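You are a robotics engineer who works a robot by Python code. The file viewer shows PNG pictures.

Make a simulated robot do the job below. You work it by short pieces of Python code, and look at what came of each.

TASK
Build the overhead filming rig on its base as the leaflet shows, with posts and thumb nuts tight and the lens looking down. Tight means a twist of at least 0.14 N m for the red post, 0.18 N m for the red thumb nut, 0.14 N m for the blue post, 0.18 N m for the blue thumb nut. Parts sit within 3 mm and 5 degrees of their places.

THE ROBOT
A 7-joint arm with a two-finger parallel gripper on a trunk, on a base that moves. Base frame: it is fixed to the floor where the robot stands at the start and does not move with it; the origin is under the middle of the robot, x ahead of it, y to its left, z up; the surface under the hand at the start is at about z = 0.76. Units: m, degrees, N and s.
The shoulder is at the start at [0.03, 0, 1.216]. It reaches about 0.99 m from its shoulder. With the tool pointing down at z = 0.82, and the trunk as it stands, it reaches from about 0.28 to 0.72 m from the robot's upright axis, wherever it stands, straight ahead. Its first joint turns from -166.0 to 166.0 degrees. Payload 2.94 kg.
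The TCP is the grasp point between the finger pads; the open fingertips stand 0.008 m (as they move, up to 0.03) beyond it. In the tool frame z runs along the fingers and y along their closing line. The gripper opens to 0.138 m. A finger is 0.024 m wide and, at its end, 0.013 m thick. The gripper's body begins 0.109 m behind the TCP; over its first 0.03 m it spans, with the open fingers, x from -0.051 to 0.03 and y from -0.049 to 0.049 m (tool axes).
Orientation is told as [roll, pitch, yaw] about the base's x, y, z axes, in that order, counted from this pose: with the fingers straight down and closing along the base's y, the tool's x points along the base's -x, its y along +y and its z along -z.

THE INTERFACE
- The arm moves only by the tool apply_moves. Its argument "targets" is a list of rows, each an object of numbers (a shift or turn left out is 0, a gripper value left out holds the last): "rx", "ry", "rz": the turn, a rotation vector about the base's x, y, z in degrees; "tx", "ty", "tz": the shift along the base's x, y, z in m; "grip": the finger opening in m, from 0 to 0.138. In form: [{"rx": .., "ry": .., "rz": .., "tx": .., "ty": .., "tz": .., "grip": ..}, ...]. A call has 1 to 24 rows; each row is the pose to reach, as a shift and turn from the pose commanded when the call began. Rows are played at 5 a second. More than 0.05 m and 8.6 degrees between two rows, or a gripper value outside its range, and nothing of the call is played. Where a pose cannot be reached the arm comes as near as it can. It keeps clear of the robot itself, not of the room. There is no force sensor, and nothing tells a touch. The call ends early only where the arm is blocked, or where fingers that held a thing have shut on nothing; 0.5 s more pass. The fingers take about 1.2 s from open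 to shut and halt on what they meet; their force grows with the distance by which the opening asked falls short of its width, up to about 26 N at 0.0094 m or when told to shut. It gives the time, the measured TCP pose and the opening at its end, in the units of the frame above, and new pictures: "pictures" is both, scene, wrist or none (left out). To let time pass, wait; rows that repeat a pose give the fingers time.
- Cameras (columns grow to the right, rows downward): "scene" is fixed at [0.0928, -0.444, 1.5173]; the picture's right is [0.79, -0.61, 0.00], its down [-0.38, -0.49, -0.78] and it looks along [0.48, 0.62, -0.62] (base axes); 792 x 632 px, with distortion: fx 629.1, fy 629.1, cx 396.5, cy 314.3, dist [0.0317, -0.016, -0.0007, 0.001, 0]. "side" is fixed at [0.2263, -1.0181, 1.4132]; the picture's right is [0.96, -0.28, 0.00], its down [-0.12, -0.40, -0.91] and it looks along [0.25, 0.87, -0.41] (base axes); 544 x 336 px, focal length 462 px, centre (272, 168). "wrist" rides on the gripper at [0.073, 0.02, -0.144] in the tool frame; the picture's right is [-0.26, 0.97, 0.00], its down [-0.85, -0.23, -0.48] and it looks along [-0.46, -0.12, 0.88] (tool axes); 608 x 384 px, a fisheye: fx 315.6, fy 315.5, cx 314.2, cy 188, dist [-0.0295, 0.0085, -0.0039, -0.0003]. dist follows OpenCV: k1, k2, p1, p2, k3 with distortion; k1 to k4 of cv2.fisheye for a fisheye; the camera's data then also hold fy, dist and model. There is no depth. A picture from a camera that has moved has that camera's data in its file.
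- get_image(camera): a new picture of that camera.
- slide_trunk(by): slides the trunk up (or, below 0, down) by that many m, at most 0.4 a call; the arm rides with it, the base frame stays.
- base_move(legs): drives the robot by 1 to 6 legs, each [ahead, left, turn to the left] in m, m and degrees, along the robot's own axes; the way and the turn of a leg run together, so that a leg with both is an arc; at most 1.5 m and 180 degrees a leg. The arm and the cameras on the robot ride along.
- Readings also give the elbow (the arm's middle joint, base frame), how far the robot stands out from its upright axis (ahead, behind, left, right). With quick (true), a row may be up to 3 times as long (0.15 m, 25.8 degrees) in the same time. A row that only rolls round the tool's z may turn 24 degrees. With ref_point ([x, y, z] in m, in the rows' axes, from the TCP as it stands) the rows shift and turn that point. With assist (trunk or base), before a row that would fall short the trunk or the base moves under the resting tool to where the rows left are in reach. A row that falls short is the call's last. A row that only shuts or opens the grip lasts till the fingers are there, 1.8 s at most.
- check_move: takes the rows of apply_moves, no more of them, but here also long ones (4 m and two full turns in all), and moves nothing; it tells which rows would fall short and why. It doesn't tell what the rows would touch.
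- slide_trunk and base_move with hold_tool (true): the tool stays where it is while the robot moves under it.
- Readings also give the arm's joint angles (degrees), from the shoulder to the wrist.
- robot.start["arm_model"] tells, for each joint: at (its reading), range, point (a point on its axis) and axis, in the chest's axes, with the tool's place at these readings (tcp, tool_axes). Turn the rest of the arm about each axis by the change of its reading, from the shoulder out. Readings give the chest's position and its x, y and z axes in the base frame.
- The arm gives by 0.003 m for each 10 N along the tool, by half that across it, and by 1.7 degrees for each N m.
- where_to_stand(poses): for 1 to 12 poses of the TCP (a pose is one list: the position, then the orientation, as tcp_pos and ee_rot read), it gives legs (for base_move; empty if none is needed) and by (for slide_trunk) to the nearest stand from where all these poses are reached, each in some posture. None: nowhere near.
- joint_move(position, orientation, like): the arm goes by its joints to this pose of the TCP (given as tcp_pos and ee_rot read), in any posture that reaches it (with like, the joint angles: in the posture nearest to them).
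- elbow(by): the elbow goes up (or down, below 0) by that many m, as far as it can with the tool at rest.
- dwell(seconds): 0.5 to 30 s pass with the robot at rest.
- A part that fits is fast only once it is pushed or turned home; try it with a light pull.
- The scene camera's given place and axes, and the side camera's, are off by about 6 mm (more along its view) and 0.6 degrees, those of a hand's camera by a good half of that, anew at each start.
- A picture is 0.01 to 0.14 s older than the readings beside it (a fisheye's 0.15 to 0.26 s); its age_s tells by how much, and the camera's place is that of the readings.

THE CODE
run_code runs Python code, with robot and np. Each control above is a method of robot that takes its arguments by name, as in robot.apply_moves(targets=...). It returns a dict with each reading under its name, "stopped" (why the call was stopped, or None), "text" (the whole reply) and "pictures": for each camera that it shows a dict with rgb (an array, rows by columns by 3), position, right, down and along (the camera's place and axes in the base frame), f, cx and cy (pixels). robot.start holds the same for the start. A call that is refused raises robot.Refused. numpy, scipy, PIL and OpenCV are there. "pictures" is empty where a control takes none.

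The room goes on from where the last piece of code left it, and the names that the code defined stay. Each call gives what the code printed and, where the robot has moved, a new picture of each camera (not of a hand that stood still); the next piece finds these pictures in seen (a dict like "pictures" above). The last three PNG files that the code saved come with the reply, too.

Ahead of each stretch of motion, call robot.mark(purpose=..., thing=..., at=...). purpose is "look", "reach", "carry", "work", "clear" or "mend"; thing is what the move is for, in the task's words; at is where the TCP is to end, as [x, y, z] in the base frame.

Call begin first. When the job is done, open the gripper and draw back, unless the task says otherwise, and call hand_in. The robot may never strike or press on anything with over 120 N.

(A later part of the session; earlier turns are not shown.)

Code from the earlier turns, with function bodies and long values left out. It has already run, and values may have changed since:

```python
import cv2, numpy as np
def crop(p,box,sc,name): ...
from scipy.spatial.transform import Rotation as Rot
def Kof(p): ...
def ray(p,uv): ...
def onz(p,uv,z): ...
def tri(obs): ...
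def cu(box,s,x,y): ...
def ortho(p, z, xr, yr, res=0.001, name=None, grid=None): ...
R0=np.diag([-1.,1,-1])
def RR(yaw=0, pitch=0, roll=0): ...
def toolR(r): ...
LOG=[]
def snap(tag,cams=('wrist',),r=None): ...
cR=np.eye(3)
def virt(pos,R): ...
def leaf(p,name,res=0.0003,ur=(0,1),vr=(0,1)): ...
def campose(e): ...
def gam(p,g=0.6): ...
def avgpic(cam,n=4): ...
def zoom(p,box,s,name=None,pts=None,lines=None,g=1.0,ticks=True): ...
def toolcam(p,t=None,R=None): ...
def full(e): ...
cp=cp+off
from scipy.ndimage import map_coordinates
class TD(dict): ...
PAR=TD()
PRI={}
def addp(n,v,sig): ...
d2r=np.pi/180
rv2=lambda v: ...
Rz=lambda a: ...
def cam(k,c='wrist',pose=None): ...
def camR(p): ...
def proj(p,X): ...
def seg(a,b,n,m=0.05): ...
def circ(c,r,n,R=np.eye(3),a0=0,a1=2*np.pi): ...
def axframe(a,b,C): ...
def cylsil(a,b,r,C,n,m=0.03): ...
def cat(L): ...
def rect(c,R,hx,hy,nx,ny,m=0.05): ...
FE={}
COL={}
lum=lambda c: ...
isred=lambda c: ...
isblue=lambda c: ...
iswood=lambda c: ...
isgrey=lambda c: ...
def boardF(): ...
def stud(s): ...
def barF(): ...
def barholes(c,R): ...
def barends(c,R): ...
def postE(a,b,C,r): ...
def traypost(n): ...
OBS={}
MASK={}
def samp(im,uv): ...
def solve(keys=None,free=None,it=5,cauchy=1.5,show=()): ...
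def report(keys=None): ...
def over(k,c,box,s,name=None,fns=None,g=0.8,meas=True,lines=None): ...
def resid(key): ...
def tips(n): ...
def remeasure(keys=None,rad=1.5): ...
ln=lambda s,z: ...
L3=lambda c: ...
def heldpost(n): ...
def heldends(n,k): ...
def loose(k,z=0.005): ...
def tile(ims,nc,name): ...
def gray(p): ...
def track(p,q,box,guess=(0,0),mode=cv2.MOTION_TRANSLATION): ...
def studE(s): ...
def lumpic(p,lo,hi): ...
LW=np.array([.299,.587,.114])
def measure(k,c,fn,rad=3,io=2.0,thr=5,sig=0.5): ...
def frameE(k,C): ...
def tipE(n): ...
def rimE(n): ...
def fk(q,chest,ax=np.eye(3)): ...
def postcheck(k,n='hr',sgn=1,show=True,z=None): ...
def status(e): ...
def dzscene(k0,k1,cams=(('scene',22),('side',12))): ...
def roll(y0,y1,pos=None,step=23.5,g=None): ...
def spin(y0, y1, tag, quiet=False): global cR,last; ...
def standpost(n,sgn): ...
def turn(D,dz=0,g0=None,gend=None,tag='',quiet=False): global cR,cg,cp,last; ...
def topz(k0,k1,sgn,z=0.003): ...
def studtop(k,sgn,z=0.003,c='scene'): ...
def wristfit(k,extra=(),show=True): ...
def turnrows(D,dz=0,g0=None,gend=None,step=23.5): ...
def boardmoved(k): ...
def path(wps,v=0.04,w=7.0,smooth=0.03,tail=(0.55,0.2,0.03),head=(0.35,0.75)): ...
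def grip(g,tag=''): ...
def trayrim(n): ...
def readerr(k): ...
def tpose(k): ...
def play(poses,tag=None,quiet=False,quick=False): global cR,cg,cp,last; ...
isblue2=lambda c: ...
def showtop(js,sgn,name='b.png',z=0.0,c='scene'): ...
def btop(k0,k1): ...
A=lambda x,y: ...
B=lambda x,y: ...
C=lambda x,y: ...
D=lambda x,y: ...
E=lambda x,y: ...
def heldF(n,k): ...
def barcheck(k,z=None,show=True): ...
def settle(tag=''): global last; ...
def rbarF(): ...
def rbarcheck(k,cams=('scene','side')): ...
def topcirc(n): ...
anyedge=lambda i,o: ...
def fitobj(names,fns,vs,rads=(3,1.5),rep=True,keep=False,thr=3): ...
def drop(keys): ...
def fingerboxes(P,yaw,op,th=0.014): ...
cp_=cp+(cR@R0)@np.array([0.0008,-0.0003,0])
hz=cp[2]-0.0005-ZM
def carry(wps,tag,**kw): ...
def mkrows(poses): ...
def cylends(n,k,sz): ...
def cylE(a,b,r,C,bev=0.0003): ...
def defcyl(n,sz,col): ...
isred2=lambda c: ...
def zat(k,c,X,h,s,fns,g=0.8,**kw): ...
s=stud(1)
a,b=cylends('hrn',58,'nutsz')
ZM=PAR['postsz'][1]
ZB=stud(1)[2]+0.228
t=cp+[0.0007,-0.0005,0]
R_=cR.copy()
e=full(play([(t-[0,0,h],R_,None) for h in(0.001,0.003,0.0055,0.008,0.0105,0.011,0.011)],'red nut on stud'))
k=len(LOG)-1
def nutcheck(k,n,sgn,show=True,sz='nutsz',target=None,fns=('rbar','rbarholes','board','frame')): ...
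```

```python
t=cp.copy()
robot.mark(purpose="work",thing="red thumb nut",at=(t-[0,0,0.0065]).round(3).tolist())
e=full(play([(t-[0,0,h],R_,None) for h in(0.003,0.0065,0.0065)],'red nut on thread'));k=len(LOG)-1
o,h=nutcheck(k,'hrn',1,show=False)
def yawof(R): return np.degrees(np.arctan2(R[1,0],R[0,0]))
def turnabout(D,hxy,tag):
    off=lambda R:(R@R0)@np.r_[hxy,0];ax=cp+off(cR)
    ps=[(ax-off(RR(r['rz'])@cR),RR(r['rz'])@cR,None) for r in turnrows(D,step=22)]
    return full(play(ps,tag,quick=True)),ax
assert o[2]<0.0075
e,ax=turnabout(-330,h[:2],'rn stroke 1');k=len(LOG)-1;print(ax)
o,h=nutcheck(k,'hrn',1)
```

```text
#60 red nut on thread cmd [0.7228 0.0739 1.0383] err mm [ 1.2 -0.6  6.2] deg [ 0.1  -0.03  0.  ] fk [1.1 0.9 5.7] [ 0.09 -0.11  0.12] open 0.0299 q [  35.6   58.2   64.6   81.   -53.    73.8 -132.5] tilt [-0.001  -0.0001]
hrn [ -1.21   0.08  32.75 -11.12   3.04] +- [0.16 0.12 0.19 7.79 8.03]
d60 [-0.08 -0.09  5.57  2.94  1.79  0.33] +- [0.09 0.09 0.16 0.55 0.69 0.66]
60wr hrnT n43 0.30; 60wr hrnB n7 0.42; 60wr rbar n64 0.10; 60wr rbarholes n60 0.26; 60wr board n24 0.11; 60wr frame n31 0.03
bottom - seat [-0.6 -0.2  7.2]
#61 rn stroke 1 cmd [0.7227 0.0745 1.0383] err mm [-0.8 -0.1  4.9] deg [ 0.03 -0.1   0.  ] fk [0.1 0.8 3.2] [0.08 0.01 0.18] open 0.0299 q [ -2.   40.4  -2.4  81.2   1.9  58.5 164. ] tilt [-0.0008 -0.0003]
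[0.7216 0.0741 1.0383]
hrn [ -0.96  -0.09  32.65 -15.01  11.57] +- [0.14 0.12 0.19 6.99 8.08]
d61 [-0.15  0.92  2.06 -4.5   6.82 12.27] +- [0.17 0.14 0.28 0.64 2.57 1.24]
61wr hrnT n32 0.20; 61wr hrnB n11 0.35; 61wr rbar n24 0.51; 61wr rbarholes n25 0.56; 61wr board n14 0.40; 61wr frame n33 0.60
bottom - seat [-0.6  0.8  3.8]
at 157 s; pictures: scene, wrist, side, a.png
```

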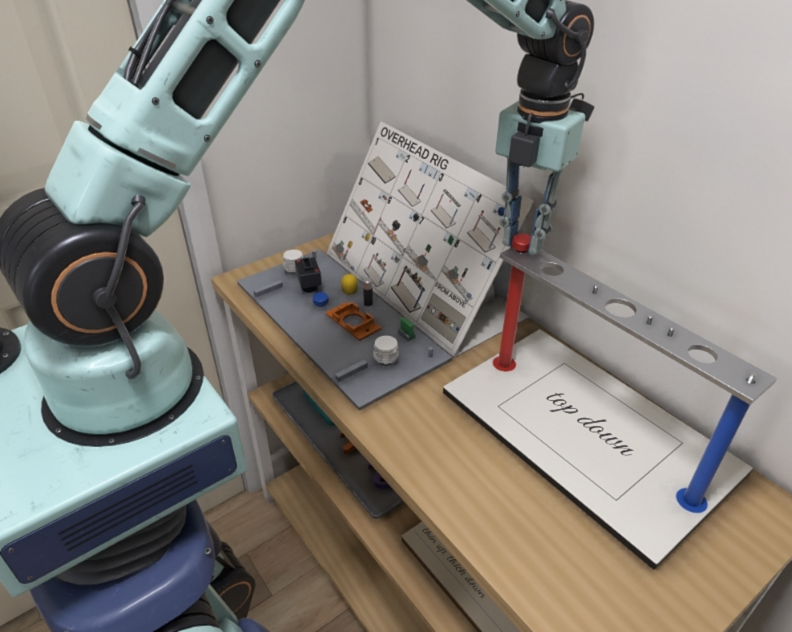

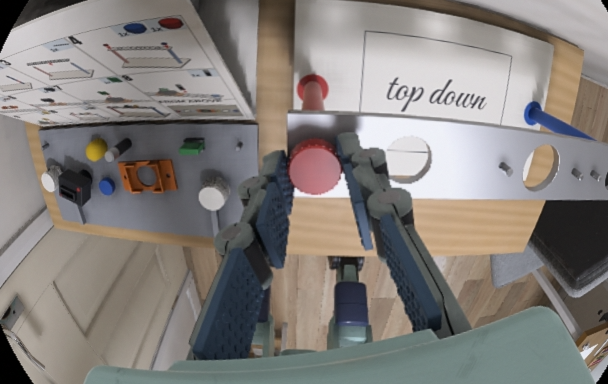

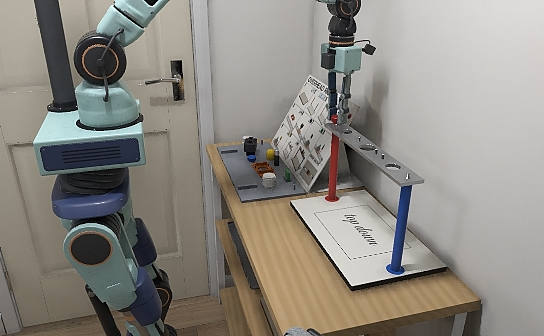

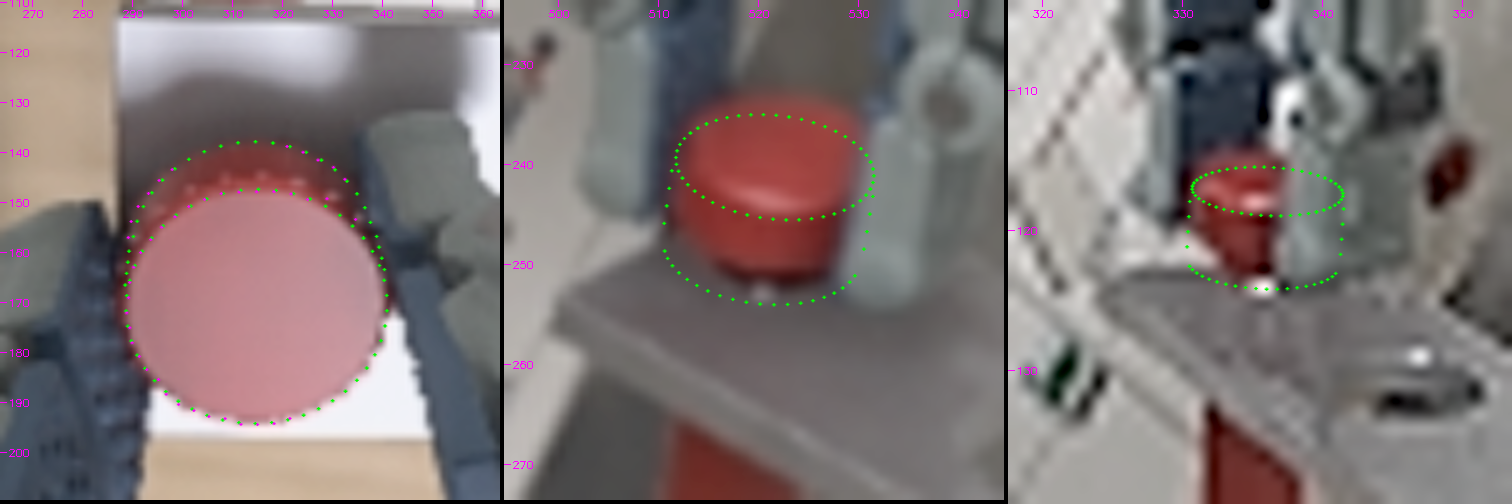

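```python
def nuttop(k,sgn,z0=0.02):
    addp('nt',np.r_[stud(sgn)[:2],ZB+z0,0.0147],[.00005,.00005,.003,.00005]);FE['nt']=topcirc('nt');col=isred2 if sgn>0 else isblue2
    COL['nt']=lambda i,o:col(i)&col(o)&(i@LW>o@LW+4)
    p=cam(k,'scene');u=proj(p,PAR['nt'][:3])[0];s=proj(p,PAR['nt'][:3]+[0,0,0.001])[0]-u
    im=p['rgb'].astype(float);ch=(im[...,0]-im[...,1]) if sgn>0 else (im[...,2]-im[...,0]);ch=ch/(im.sum(2)+1)
    ts=np.arange(0,16,0.1);pr=np.mean([map_coordinates(ch,[u[1]+ts*s[1],u[0]+dx+ts*s[0]],order=3) for dx in(0,1,2,3)],0)
    g=-np.gradient(pr);i=g.argmax();w=np.clip(g-0.3*g[i],0,None)*(abs(ts-ts[i])<3)
    return round(float(z0*1e3+(w*ts).sum()/w.sum()-(8.9 if sgn>0 else 10.5)),2)
cp0=cp.copy();t=np.array([0.7219,0.0742,1.0393])
e=full(play([(cp0,cR,0.042)],'open'));print(nuttop(61,1),nuttop(62,1))
play([(t,RR(8)@cR,None)],quiet=True);LOG.pop()
e=turn(332,0,tag='rewind')
e=turn(-340,-0.001,g0=0.0,tag='rn stroke 2');k=len(LOG)-1
print([nuttop(j,1) for j in range(60,k+1)])
def shownut(js,sgn,name='a.png'):
    X=stud(sgn)+[0,0,0.228+0.016];p=cam(js[0],'scene');u=proj(p,X)[0];h=20 if sgn>0 else 25
    tile([zoom(LOG[j]['scene'],(u[0]-h,u[1]-h,u[0]+h,u[1]+h),int(200/h),g=.7,lines=[proj(p,circ(X,0.015,40)[0])]) for j in js]+[zoom(LOG[j]['wrist'],(274,128,354,208),5,g=.7) for j in js],len(js),name)
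shownut([61,62,63,64],1)
```

```text
#62 open cmd [0.7227 0.0745 1.0383] err mm [-0.3 -1.7  0.8] deg [-0.07 -0.12 -0.  ] fk [-0.4 -0.3 -0.4] [-0.02 -0.06  0.09] open 0.0417 q [ -2.   40.5  -2.5  81.6   1.9  57.9 164. ] tilt [-0.0002  0.    ]
21.3 21.93
#63 rewind cmd [0.7219 0.0742 1.0393] err mm [ 1.  -0.9  0.4] deg [0.  0.  0.1] fk [ 0.4 -0.9 -1.1] [-0.08  0.09  0.23] open 0.0417 q [  36.3   59.5   66.1   81.4  -54.9   74.5 -141.7] tilt [0.0001 0.    ]
#64 rn stroke 2 cmd [0.7219 0.0742 1.0383] err mm [ 0.4  0.1 -0.4] deg [ 0.05 -0.19  0.2 ] fk [ 0.3 -0.3 -0.9] [-0.02 -0.26  0.2 ] open 0.0294 q [ -2.3  40.4  -3.   81.9   2.3  57.5 163.6] tilt [0.0002 0.0002]
[22.64, 21.3, 21.93, 20.79, 19.6]
at 166 s; pictures: scene, wrist, side, a.png
```

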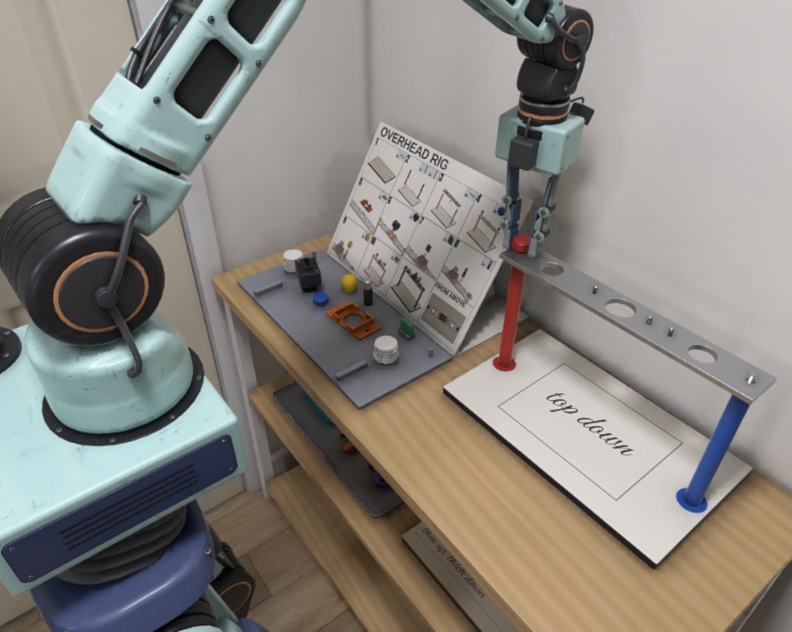

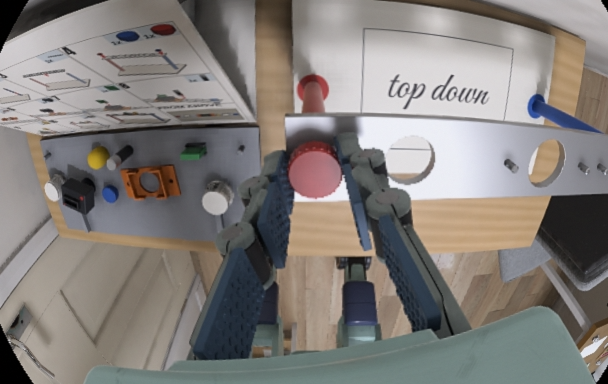

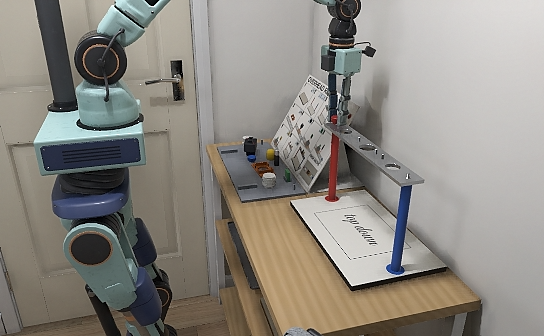

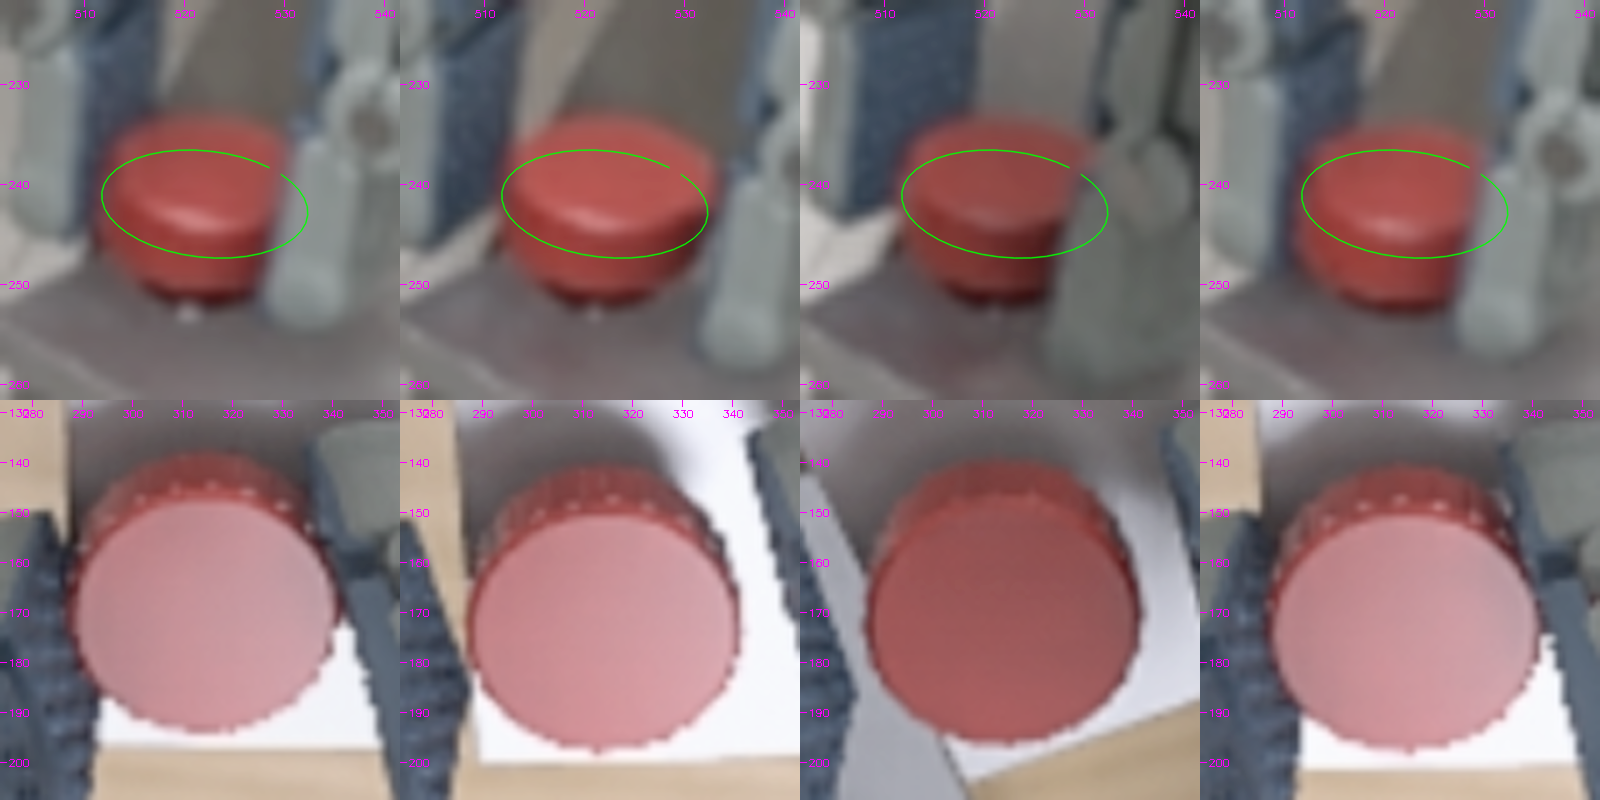

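```python
for i in(3,4):
    e=turn(340,0.001,g0=0.042,tag='rewind')
    e=turn(-340,-0.001,g0=0.0,tag='rn stroke %d'%i);k=len(LOG)-1
print([nuttop(j,1) for j in range(60,k+1)])
shownut([61,64,66,68],1)
```

```text
#65 rewind cmd [0.7219 0.0742 1.0393] err mm [0.4 0.6 0.2] deg [0.02 0.2  0.3 ] fk [-0.   0.2 -0.5] [0.1  0.22 0.32] open 0.0419 q [  36.3   59.6   66.3   81.3  -54.8   74.7 -141.8] tilt [0. 0.]
#66 rn stroke 3 cmd [0.7219 0.0742 1.0383] err mm [ 0.2 -0.1  0.4] deg [0.  0.  0.1] fk [ 0.   0.6 -0.4] [-0.01 -0.14  0.25] open 0.0295 q [ -1.8  40.4  -2.1  81.8   1.6  57.7 164.1] tilt [0. 0.]
#67 rewind cmd [0.7219 0.0742 1.0393] err mm [ 0.6 -0.1 -0.1] deg [-0.01 -0.1   0.1 ] fk [ 0.3 -0.9  0.5] [-0.04 -0.2   0.05] open 0.0422 q [  36.7   59.6   66.8   81.7  -55.4   74.6 -141.2] tilt [0.     0.0001]
#68 rn stroke 4 cmd [0.7219 0.0742 1.0383] err mm [ 0.6 -0.8 -0.6] deg [ 0.   0.  -0.2] fk [ 0.3 -0.4  0.3] [-0.02 -0.14 -0.15] open 0.0301 q [ -1.7  40.4  -2.1  81.7   1.6  57.8 164.4] tilt [0.     0.0001]
[22.64, 21.3, 21.93, 20.79, 19.6, 19.55, 18.75, 18.37, 17.69]
at 184 s; pictures: scene, wrist, side, a.png
```

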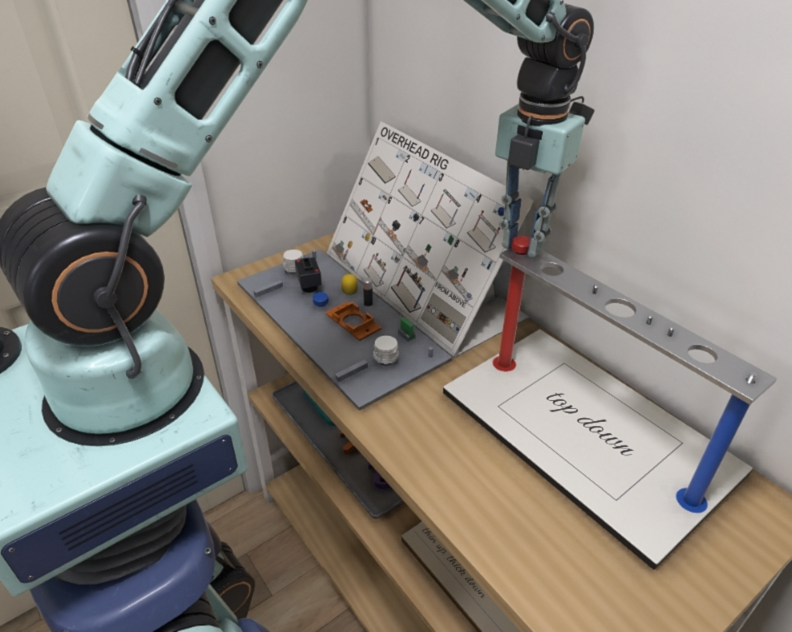

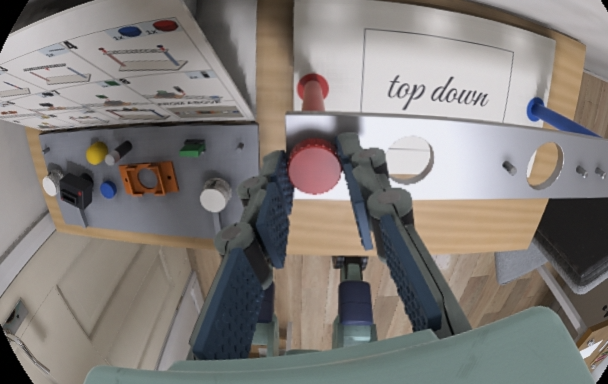

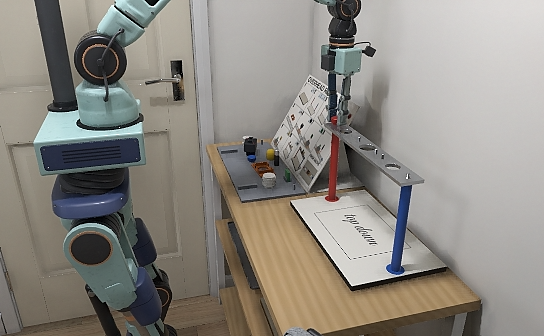

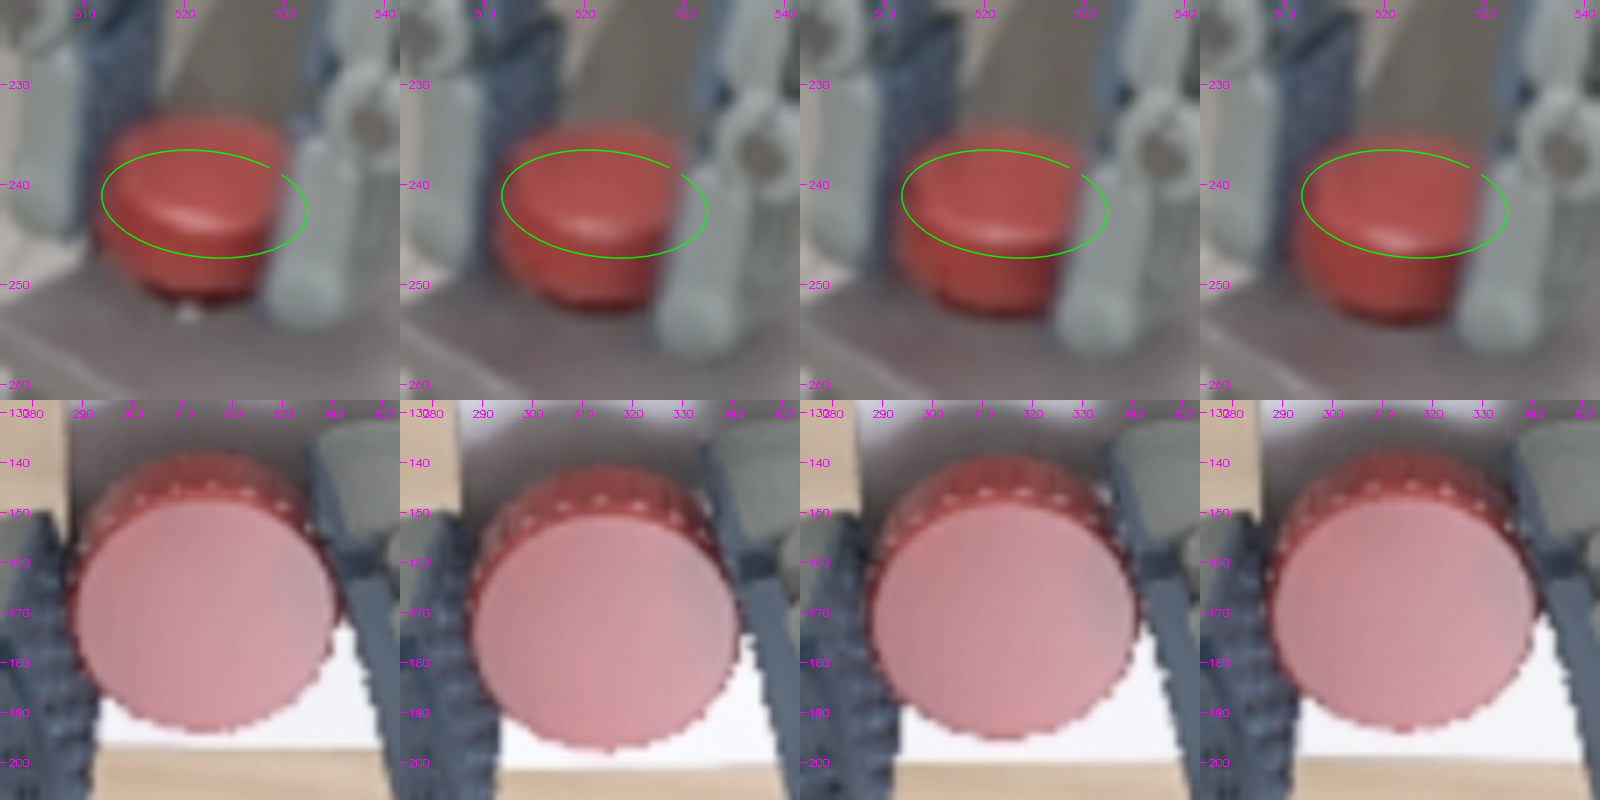

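```python
e=turn(270,0.0,g0=0.042,tag='rewind')
e=turn(-258,-0.0005,g0=0.0,tag='rn stroke 5')
e=turn(-7.5,0,tag='firm');k=len(LOG)-1
print([nuttop(j,1) for j in range(66,k+1)])
shownut([68,69,70,71],1)
```

```text
#69 rewind cmd [0.7219 0.0742 1.0383] err mm [-0.4 -1.4 -0.5] deg [-0.03  0.1   0.4 ] fk [-0.7 -1.1  1.4] [-0.07  0.14  0.27] open 0.0421 q [ 32.5  53.6  55.9  81.7 -45.6  69.  -76.3] tilt [0.     0.0001]
#70 rn stroke 5 cmd [0.7219 0.0742 1.0378] err mm [ 2.7 -0.7 -0.7] deg [ 0.09 -0.18  0.7 ] fk [0.7 0.7 0. ] [0.09 0.01 0.85] open 0.029 q [  0.4  40.7   1.2  81.5  -0.8  57.8 153.1] tilt [0.0005 0.0002]
#71 firm cmd [0.7219 0.0742 1.0378] err mm [ 1.5 -1.1 -0.3] deg [0.06 0.13 0.5 ] fk [0.1 0.  0.3] [-0.02  0.11  0.67] open 0.0296 q [ -0.9  40.6  -0.8  81.5   0.6  58.  159.8] tilt [0.0005 0.0001]
[18.75, 18.37, 17.69, 18.51, 17.54, 17.38]
at 192 s; pictures: scene, wrist, side, a.png
```

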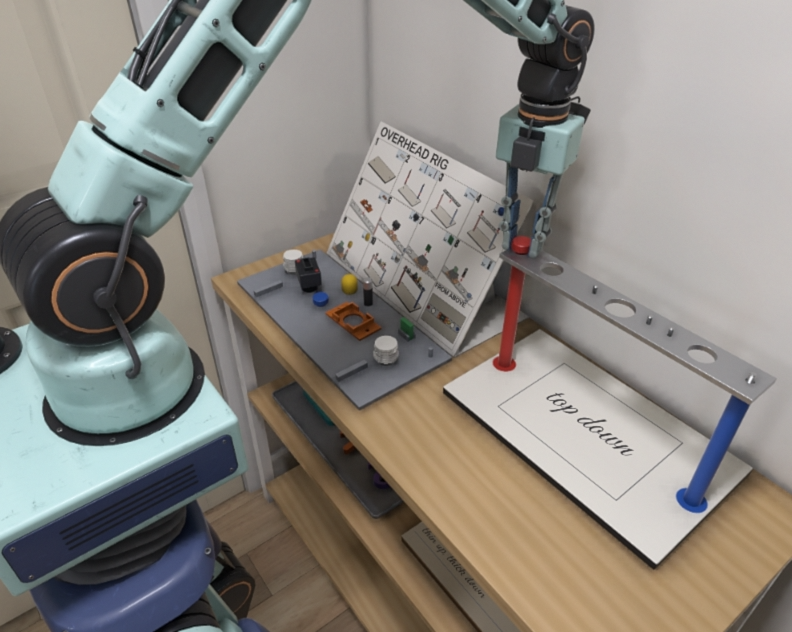

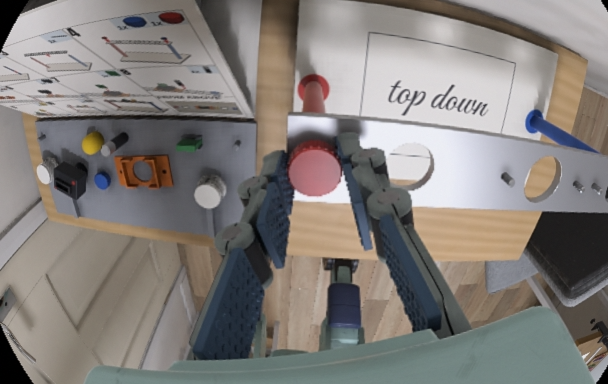

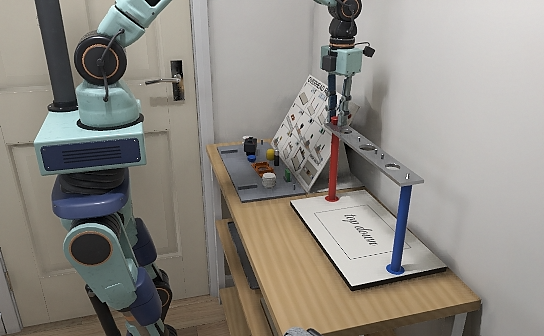

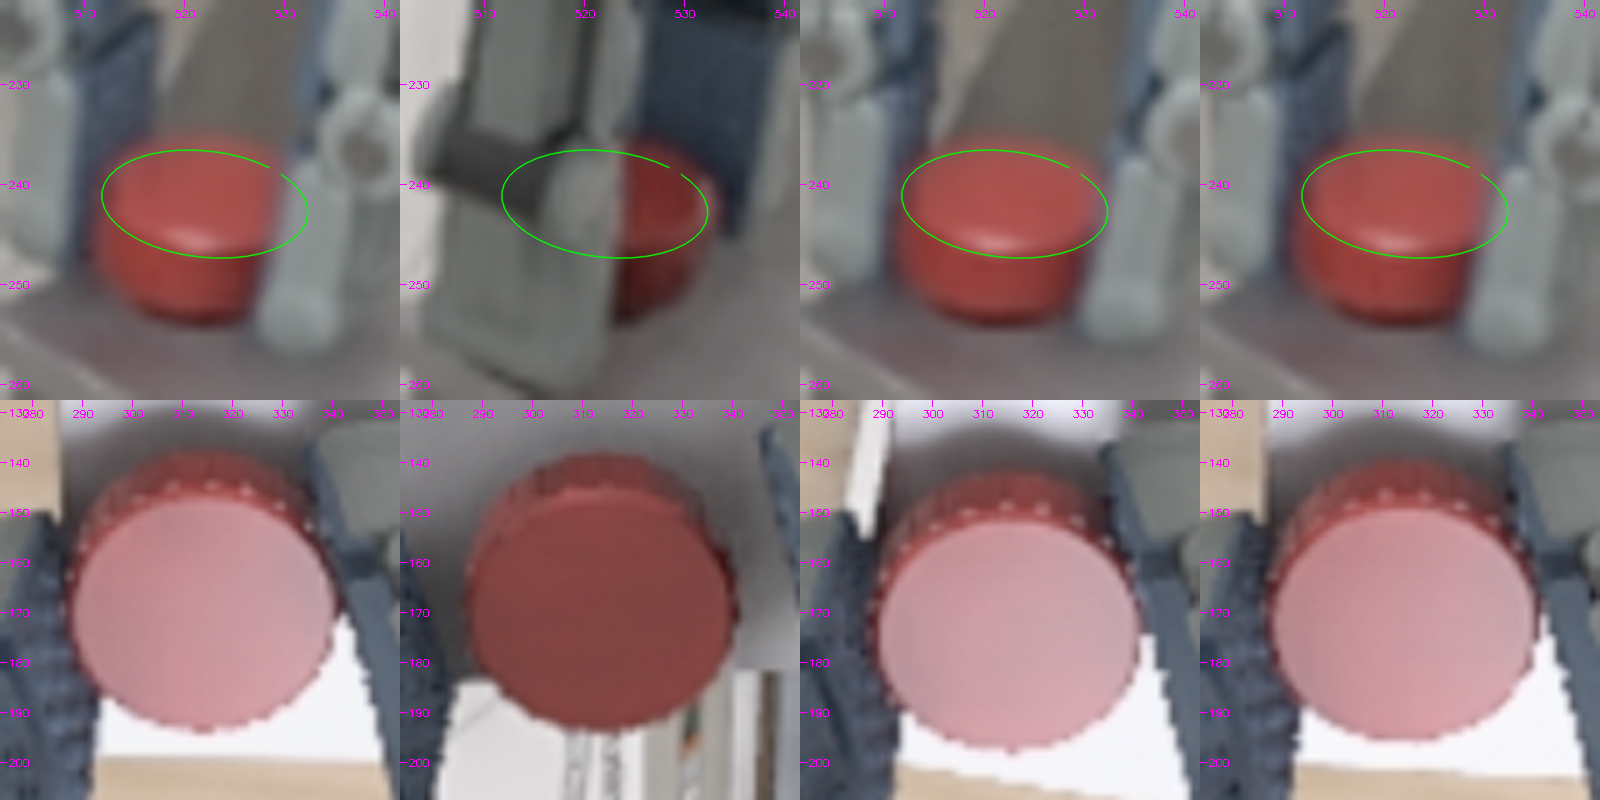

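```python
robot.mark(purpose="clear",thing="red thumb nut",at=[0.722,0.074,1.085])
e=grip(0.042,'red nut released')
addp('bnut',[0.5652,0.4159,ZM+0.0175,0.0148],[.002,.002,.0004,.0005]);drop(fitobj(['bnut'],['bnut'],[(1,'wrist'),(22,'wrist'),(43,'wrist'),(58,'wrist'),(41,'scene'),(41,'side')]))
g=np.r_[PAR['bnut'][:2],ZM+0.034]
robot.mark(purpose="reach",thing="blue thumb nut",at=g.round(3).tolist())
e=carry([(cp+[0,0,0.05],RR(-155),None,0.03),((0.60,0.22,1.03),RR(-130)),(np.r_[g[:2],0.89],RR(-97)),(g,RR(-97),None,0.028)],'at blue nut',v=0.047,smooth=0.02)
e=grip(0.0,'blue nut gripped');kg=len(LOG)-1;assert 0.026<e['opening']<0.033
s=stud(-1);hz=0.0335
addp('hbn',[0,0,hz,0,0],[.002,.001,.0003,.005,.005]);PAR['nutsz']=np.array([0.0147,0.0173]);defcyl('hbn','nutsz',isblue2)
FE['hbnB']=lambda k,C:FE['hbnT'](k,C);COL['hbnB']=lambda i,o:lum(i)<0
drop([q for q in OBS if q[2][:3]=='hrn'])
drop(fitobj(['hbn'],['hbnT'],[(kg,'wrist')]))
t=np.r_[s[:2],ZB+hz+0.012+0.005]-(RR(136)@R0)@np.r_[PAR['hbn'][:2],0]
robot.mark(purpose="carry",thing="blue thumb nut",at=t.round(3).tolist())
e=carry([(cp+[0,0,0.07],cR,None,0.035),((0.57,0.28,0.97),RR(-50)),((0.60,-0.03,1.10),RR(25)),(np.r_[t[:2],1.11],RR(100)),(t,RR(136),None,0.02)],'blue nut over stud',w=8.5,smooth=0.025)
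k=settle('blue nut hover')
o,h=nutcheck(k,'hbn',-1)
```

```text
#72 red nut released cmd [0.7219 0.0742 1.0378] err mm [ 0.9 -0.1  0.2] deg [ 0.06  0.13 -0.  ] fk [0.1 0.6 0.2] [0.   0.18 0.15] open 0.0414 q [ -1.   40.7  -0.9  81.4   0.7  58.1 160.3] tilt [0. 0.]
bnut [565.66 415.86 785.87  14.55] +- [0.09 0.07 0.14 0.05]
1wr bnut n32 0.19; 43wr bnut n31 0.37; 58wr bnut n38 0.17; 41sc bnut n32 0.43; 41si bnut n30 0.35
rows 18
#73 at blue nut cmd [0.5657 0.4159 0.8024] err mm [ 1.1 -0.5 -0.7] deg [-0.22 -0.17 -0.1 ] fk [ 1.2 -0.1  0.4] [-0.1  -0.21 -0.12] open 0.0414 q [-32.9  62.2   9.5  87.3 -16.5  31.8 148.6] tilt [0. 0.]
#74 blue nut gripped cmd [0.5657 0.4159 0.8024] err mm [ 1.1 -0.5 -0.8] deg [-0.22 -0.17 -0.1 ] fk [ 0.7 -0.3  0. ] [-0.09 -0.2  -0.1 ] open 0.0296 q [-32.9  62.2   9.5  87.4 -16.5  31.7 148.6] tilt [0. 0.]
hbn [-0.37  0.06 33.52  2.39 -1.46] +- [0.16 0.11 0.26 4.62 4.81]
74wr hbnT n48 0.24
rows 33
#75 blue nut over stud cmd [ 0.731  -0.2759  1.0544] err mm [ 0.6  0.1 -0.4] deg [ 0.35 -0.06 -0.1 ] fk [-0.5  0.3  0.8] [ 0.29  0.02 -0.13] open 0.0296 q [  48.4   68.9   57.8   41.9  -52.    86.4 -149.8] tilt [0.0003 0.    ]
#76 blue nut hover cmd [ 0.731  -0.2759  1.0544] err mm [ 0.1 -0.3  0.1] deg [ 0.35 -0.07 -0.2 ] fk [-0.5  0.3  1. ] [ 0.29 -0.   -0.23] open 0.0296 q [  48.4   68.9   57.8   41.9  -52.    86.4 -149.7] tilt [0. 0.]
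hbn [-0.19  0.26 33.58 -3.52 -1.94] +- [0.18 0.16 0.19 7.78 8.86]
d76 [-0.71 -0.24 -0.84  7.19 -1.86 -1.45] +- [0.1  0.17 0.23 0.65 0.41 0.48]
76wr hbnT n45 0.32; 76wr rbar n76 0.40; 76wr rbarholes n23 0.73; 76wr board n104 0.10; 76wr frame n55 0.07
bottom - seat [-0.7 -0.3 16.1]
at 206 s; pictures: scene, wrist, side, a.png
```

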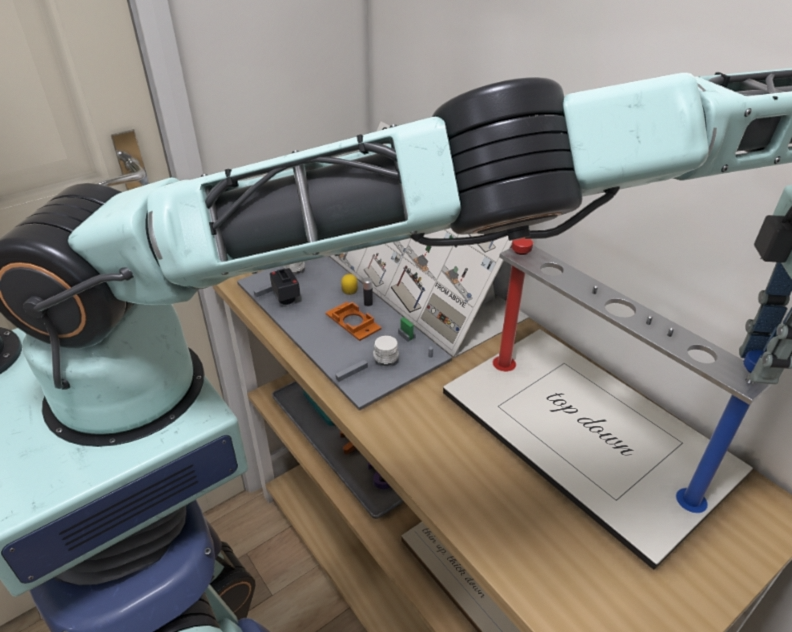

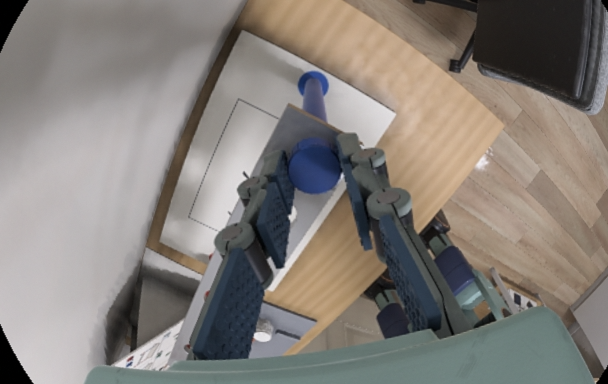

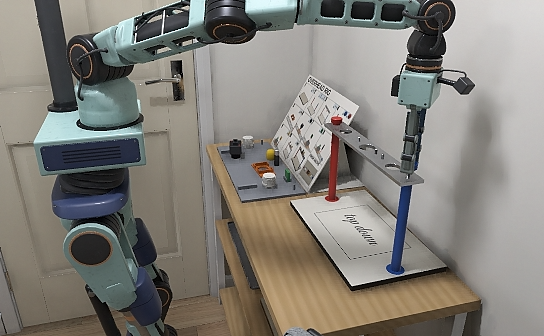

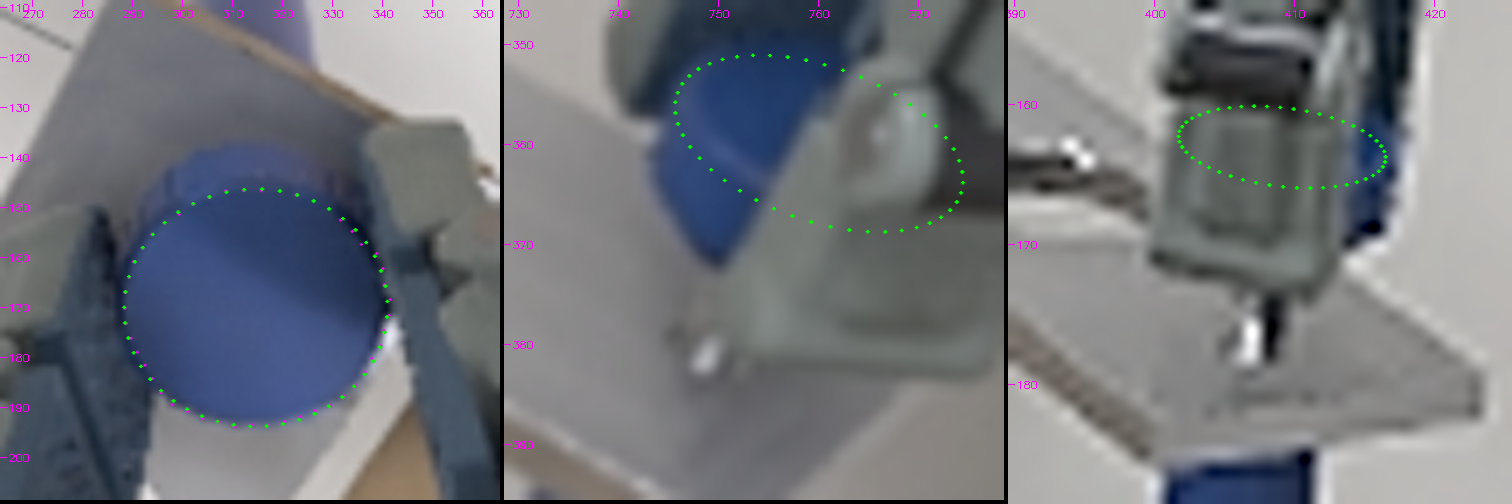

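```python
tile([zoom(LOG[j]['scene'],(235,200,365,330),4,g=.7) for j in(72,73,74,76)],4,'a.png')
tile([zoom(LOG[j]['side'],(205,100,285,180),6,g=.7) for j in(72,73,74,76)],4,'b.png')
tile([zoom(LOG[j]['wrist'],(120,0,520,300),2,g=.6) for j in(73,74)],2,'c.png')
```

```text
at 206 s; pictures: b.png, c.png
```

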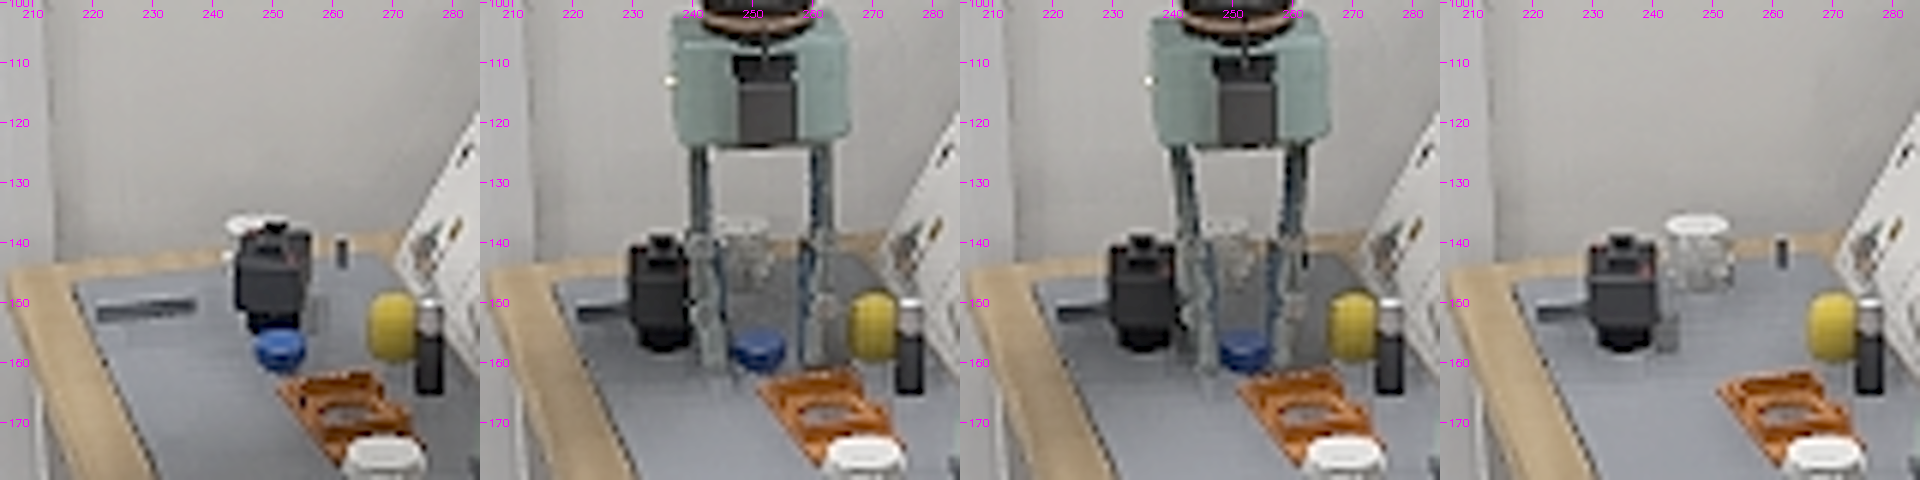

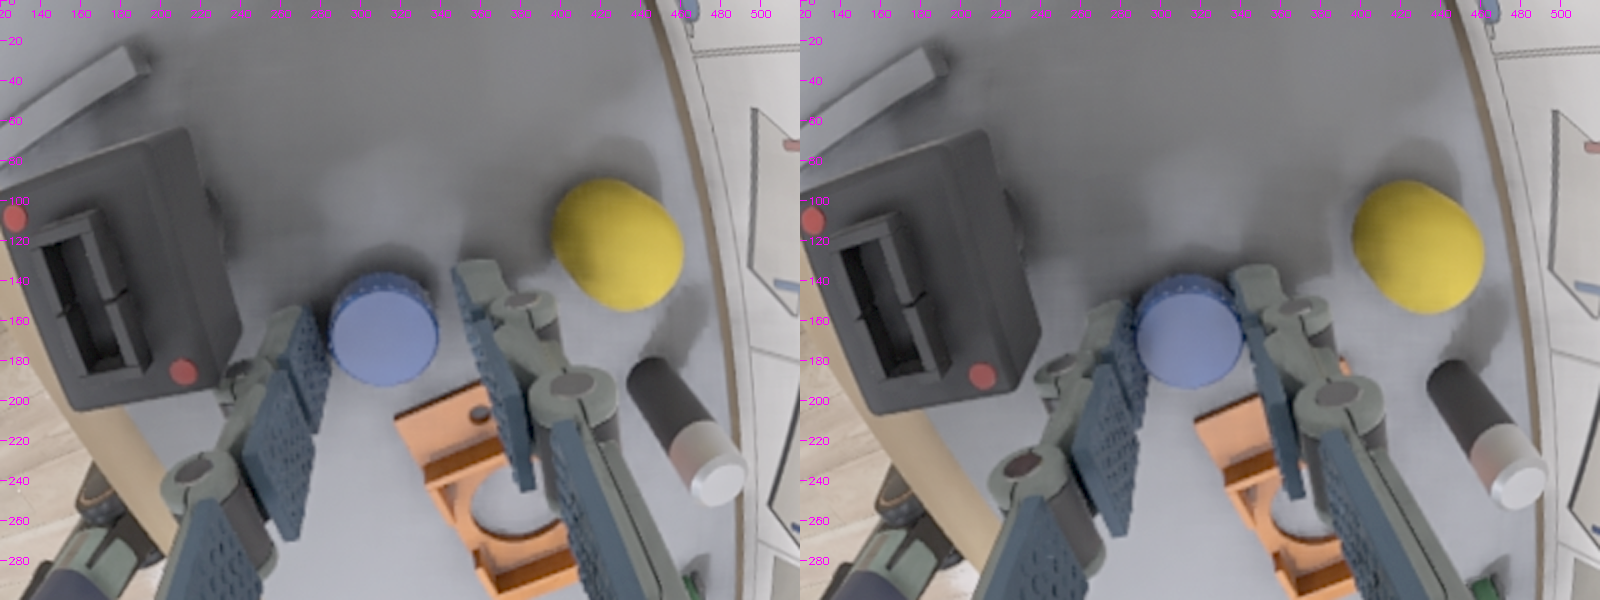

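```python
# freeze the calibration's old bar pose, and let the bar have a new one
addp('rbar0',PAR['rbar'].copy(),1);PRI['rbar0']=PRI['rbar']
def rbar0F():
    c,R=boardF();h=PAR['rbar0'];return c+h[:3]+[0,0,0.228],R@rv2(h[3:])
FE['rbar0']=lambda k,C:rect(*rbar0F(),*PAR['barsz'][:2],8,60);COL['rbar0']=COL['hbar']
FE['rbar0holes']=lambda k,C:barholes(*rbar0F());COL['rbar0holes']=COL['hbarholes']
for q in [q for q in OBS if q[2] in('rbar','rbarholes')]: OBS[(q[0],q[1],q[2].replace('rbar','rbar0'))]=OBS.pop(q)
boardmoved(74)
MASK[(76,'wrist','rbar')]=lambda u,i:(u[:,1]<148)&(u[:,0]<336)|((u[:,0]>272)&(u[:,0]<340)&(u[:,1]>198)&(u[:,0]+u[:,1]*0.6>440))|((u[:,0]<212)&(u[:,1]>262))
MASK[(76,'wrist','bdisc')]=lambda u,i:u[:,1]<90
keys=[(74,c_,f) for c_ in('scene','side') for f in('rbar','rbarholes')]+[(72,'wrist',f) for f in('rbar','rbarholes','board','frame')]+[(76,'wrist',f) for f in('rbar','board','frame','bdisc')]
del PAR['d76']
for rad in(3,1.5):
    for q in keys: measure(*q,rad)
    solve(it=3,show=['wm','board','rbar','rbar0','d72','d76'] if rad<2 else ())
report(keys)
drop(fitobj(['hbn'],['hbnT'],[(74,'wrist'),(76,'wrist')]))
a,b=cylends('hbn',76,'nutsz');o=a-stud(-1)-[0,0,0.228];print(o*1e3)
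```

```text
[[0.59, -0.21], [-0.05, -0.02], [-0.03, 0.06], [0.16, 0.02]]
wm [-1.11 -2.14  3.99 -9.35 -3.38 -3.44] +- [0.23 0.18 0.89 1.08 0.89 0.87]
board [ 726.39 -100.62  777.03   24.98] +- [0.19 0.18 0.89 0.67]
rbar [-0.28 -0.24 -0.04 -1.22 -1.04  1.3 ] +- [0.16 0.15 0.21 0.55 1.84 0.6 ]
rbar0 [-0.22 -0.54  0.09 -0.24 -0.94  3.24] +- [0.2  0.17 0.22 0.61 1.85 0.81]
d72 [0.86 0.13 0.37 1.19 3.69 0.42] +- [0.26 0.23 0.27 0.79 0.85 0.8 ]
d76 [-0.54  0.05  0.06  5.75 -0.67 -2.7 ] +- [0.29 0.3  0.28 0.88 0.84 0.67]
74sc rbar n124 0.09; 74sc rbarholes n76 0.15; 74si rbar n126 0.07; 74si rbarholes n81 0.13; 72wr rbar n84 0.26; 72wr rbarholes n39 0.21; 72wr board n59 0.11; 72wr frame n74 0.11; 76wr rbar n57 0.22; 76wr board n104 0.07; 76wr frame n53 0.05; 76wr bdisc n24 0.09
hbn [-0.64  0.1  33.33  3.65 -2.01] +- [0.15 0.09 0.24 4.44 4.68]
74wr hbnT n48 0.30; 76wr hbnT n45 0.22
[-0.8385  0.3799 16.1376]
at 206 s; pictures: none, as the robot has not moved
```

```python
PRI['board']=(np.array([0.723,-0.107,0.7764,d2r]),np.array([.02,.02,.0003,.05]));solve(it=2,show=['wm','board','postsz'])
ZM=PAR['postsz'][1];ZB=stud(1)[2]+0.228
t=cp+[0.0007,-0.0001,0];R_=cR.copy()
robot.mark(purpose="carry",thing="blue thumb nut",at=(t-[0,0,0.014]).round(3).tolist())
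e=full(play([(t-[0,0,h],R_,None) for h in(0.001,0.003,0.0055,0.008,0.0095,0.010,0.010)],'blue nut on stud'));k=len(LOG)-1
MASK[(k,'wrist','rbar')]=MASK[(76,'wrist','rbar')]
o,h=nutcheck(k,'hbn',-1,fns=('rbar','board','frame'))
if o[2]<0.009:
    robot.mark(purpose="work",thing="blue thumb nut",at=(t-[0,0,0.014]).round(3).tolist())
    e=full(play([(t-[0,0,0.014],R_,None)],'blue nut on thread'))
    e,ax=turnabout(-330,h[:2],'bn stroke 1');print(ax,stud(-1))
    print([nuttop(j,-1) for j in range(k,len(LOG))]);shownut(list(range(k,len(LOG))),-1,'b.png')
```

```text
wm [-1.13 -2.14  4.51 -9.35 -3.36 -3.41] +- [0.23 0.18 0.43 1.08 0.89 0.87]
board [ 726.39 -100.63  776.46   24.95] +- [0.19 0.18 0.28 0.67]
postsz [ 10.75 768.9  220.  ] +- [0.07 0.46 0.37]
#77 blue nut on stud cmd [ 0.7317 -0.276   1.0444] err mm [-0.1 -0.9  3.9] deg [ 0.07 -0.21 -0.2 ] fk [ 0.2 -1.   4.3] [ 0.19 -0.19 -0.25] open 0.0296 q [  48.4   69.4   57.5   42.   -52.1   85.6 -149.7] tilt [-0.0007  0.0004]
hbn [-0.33  0.25 33.37 -0.74 -1.67] +- [0.18 0.16 0.19 7.81 8.88]
d77 [-0.19 -0.41  3.74  5.23 -2.63 -2.71] +- [0.13 0.15 0.26 0.63 0.45 0.56]
77wr hbnT n45 0.26; 77wr rbar n57 0.22; 77wr board n101 0.07; 77wr frame n53 0.08
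bottom - seat [ 0.4 -0.5 10.3]
at 207 s; pictures: scene, wrist, side, a.png
```

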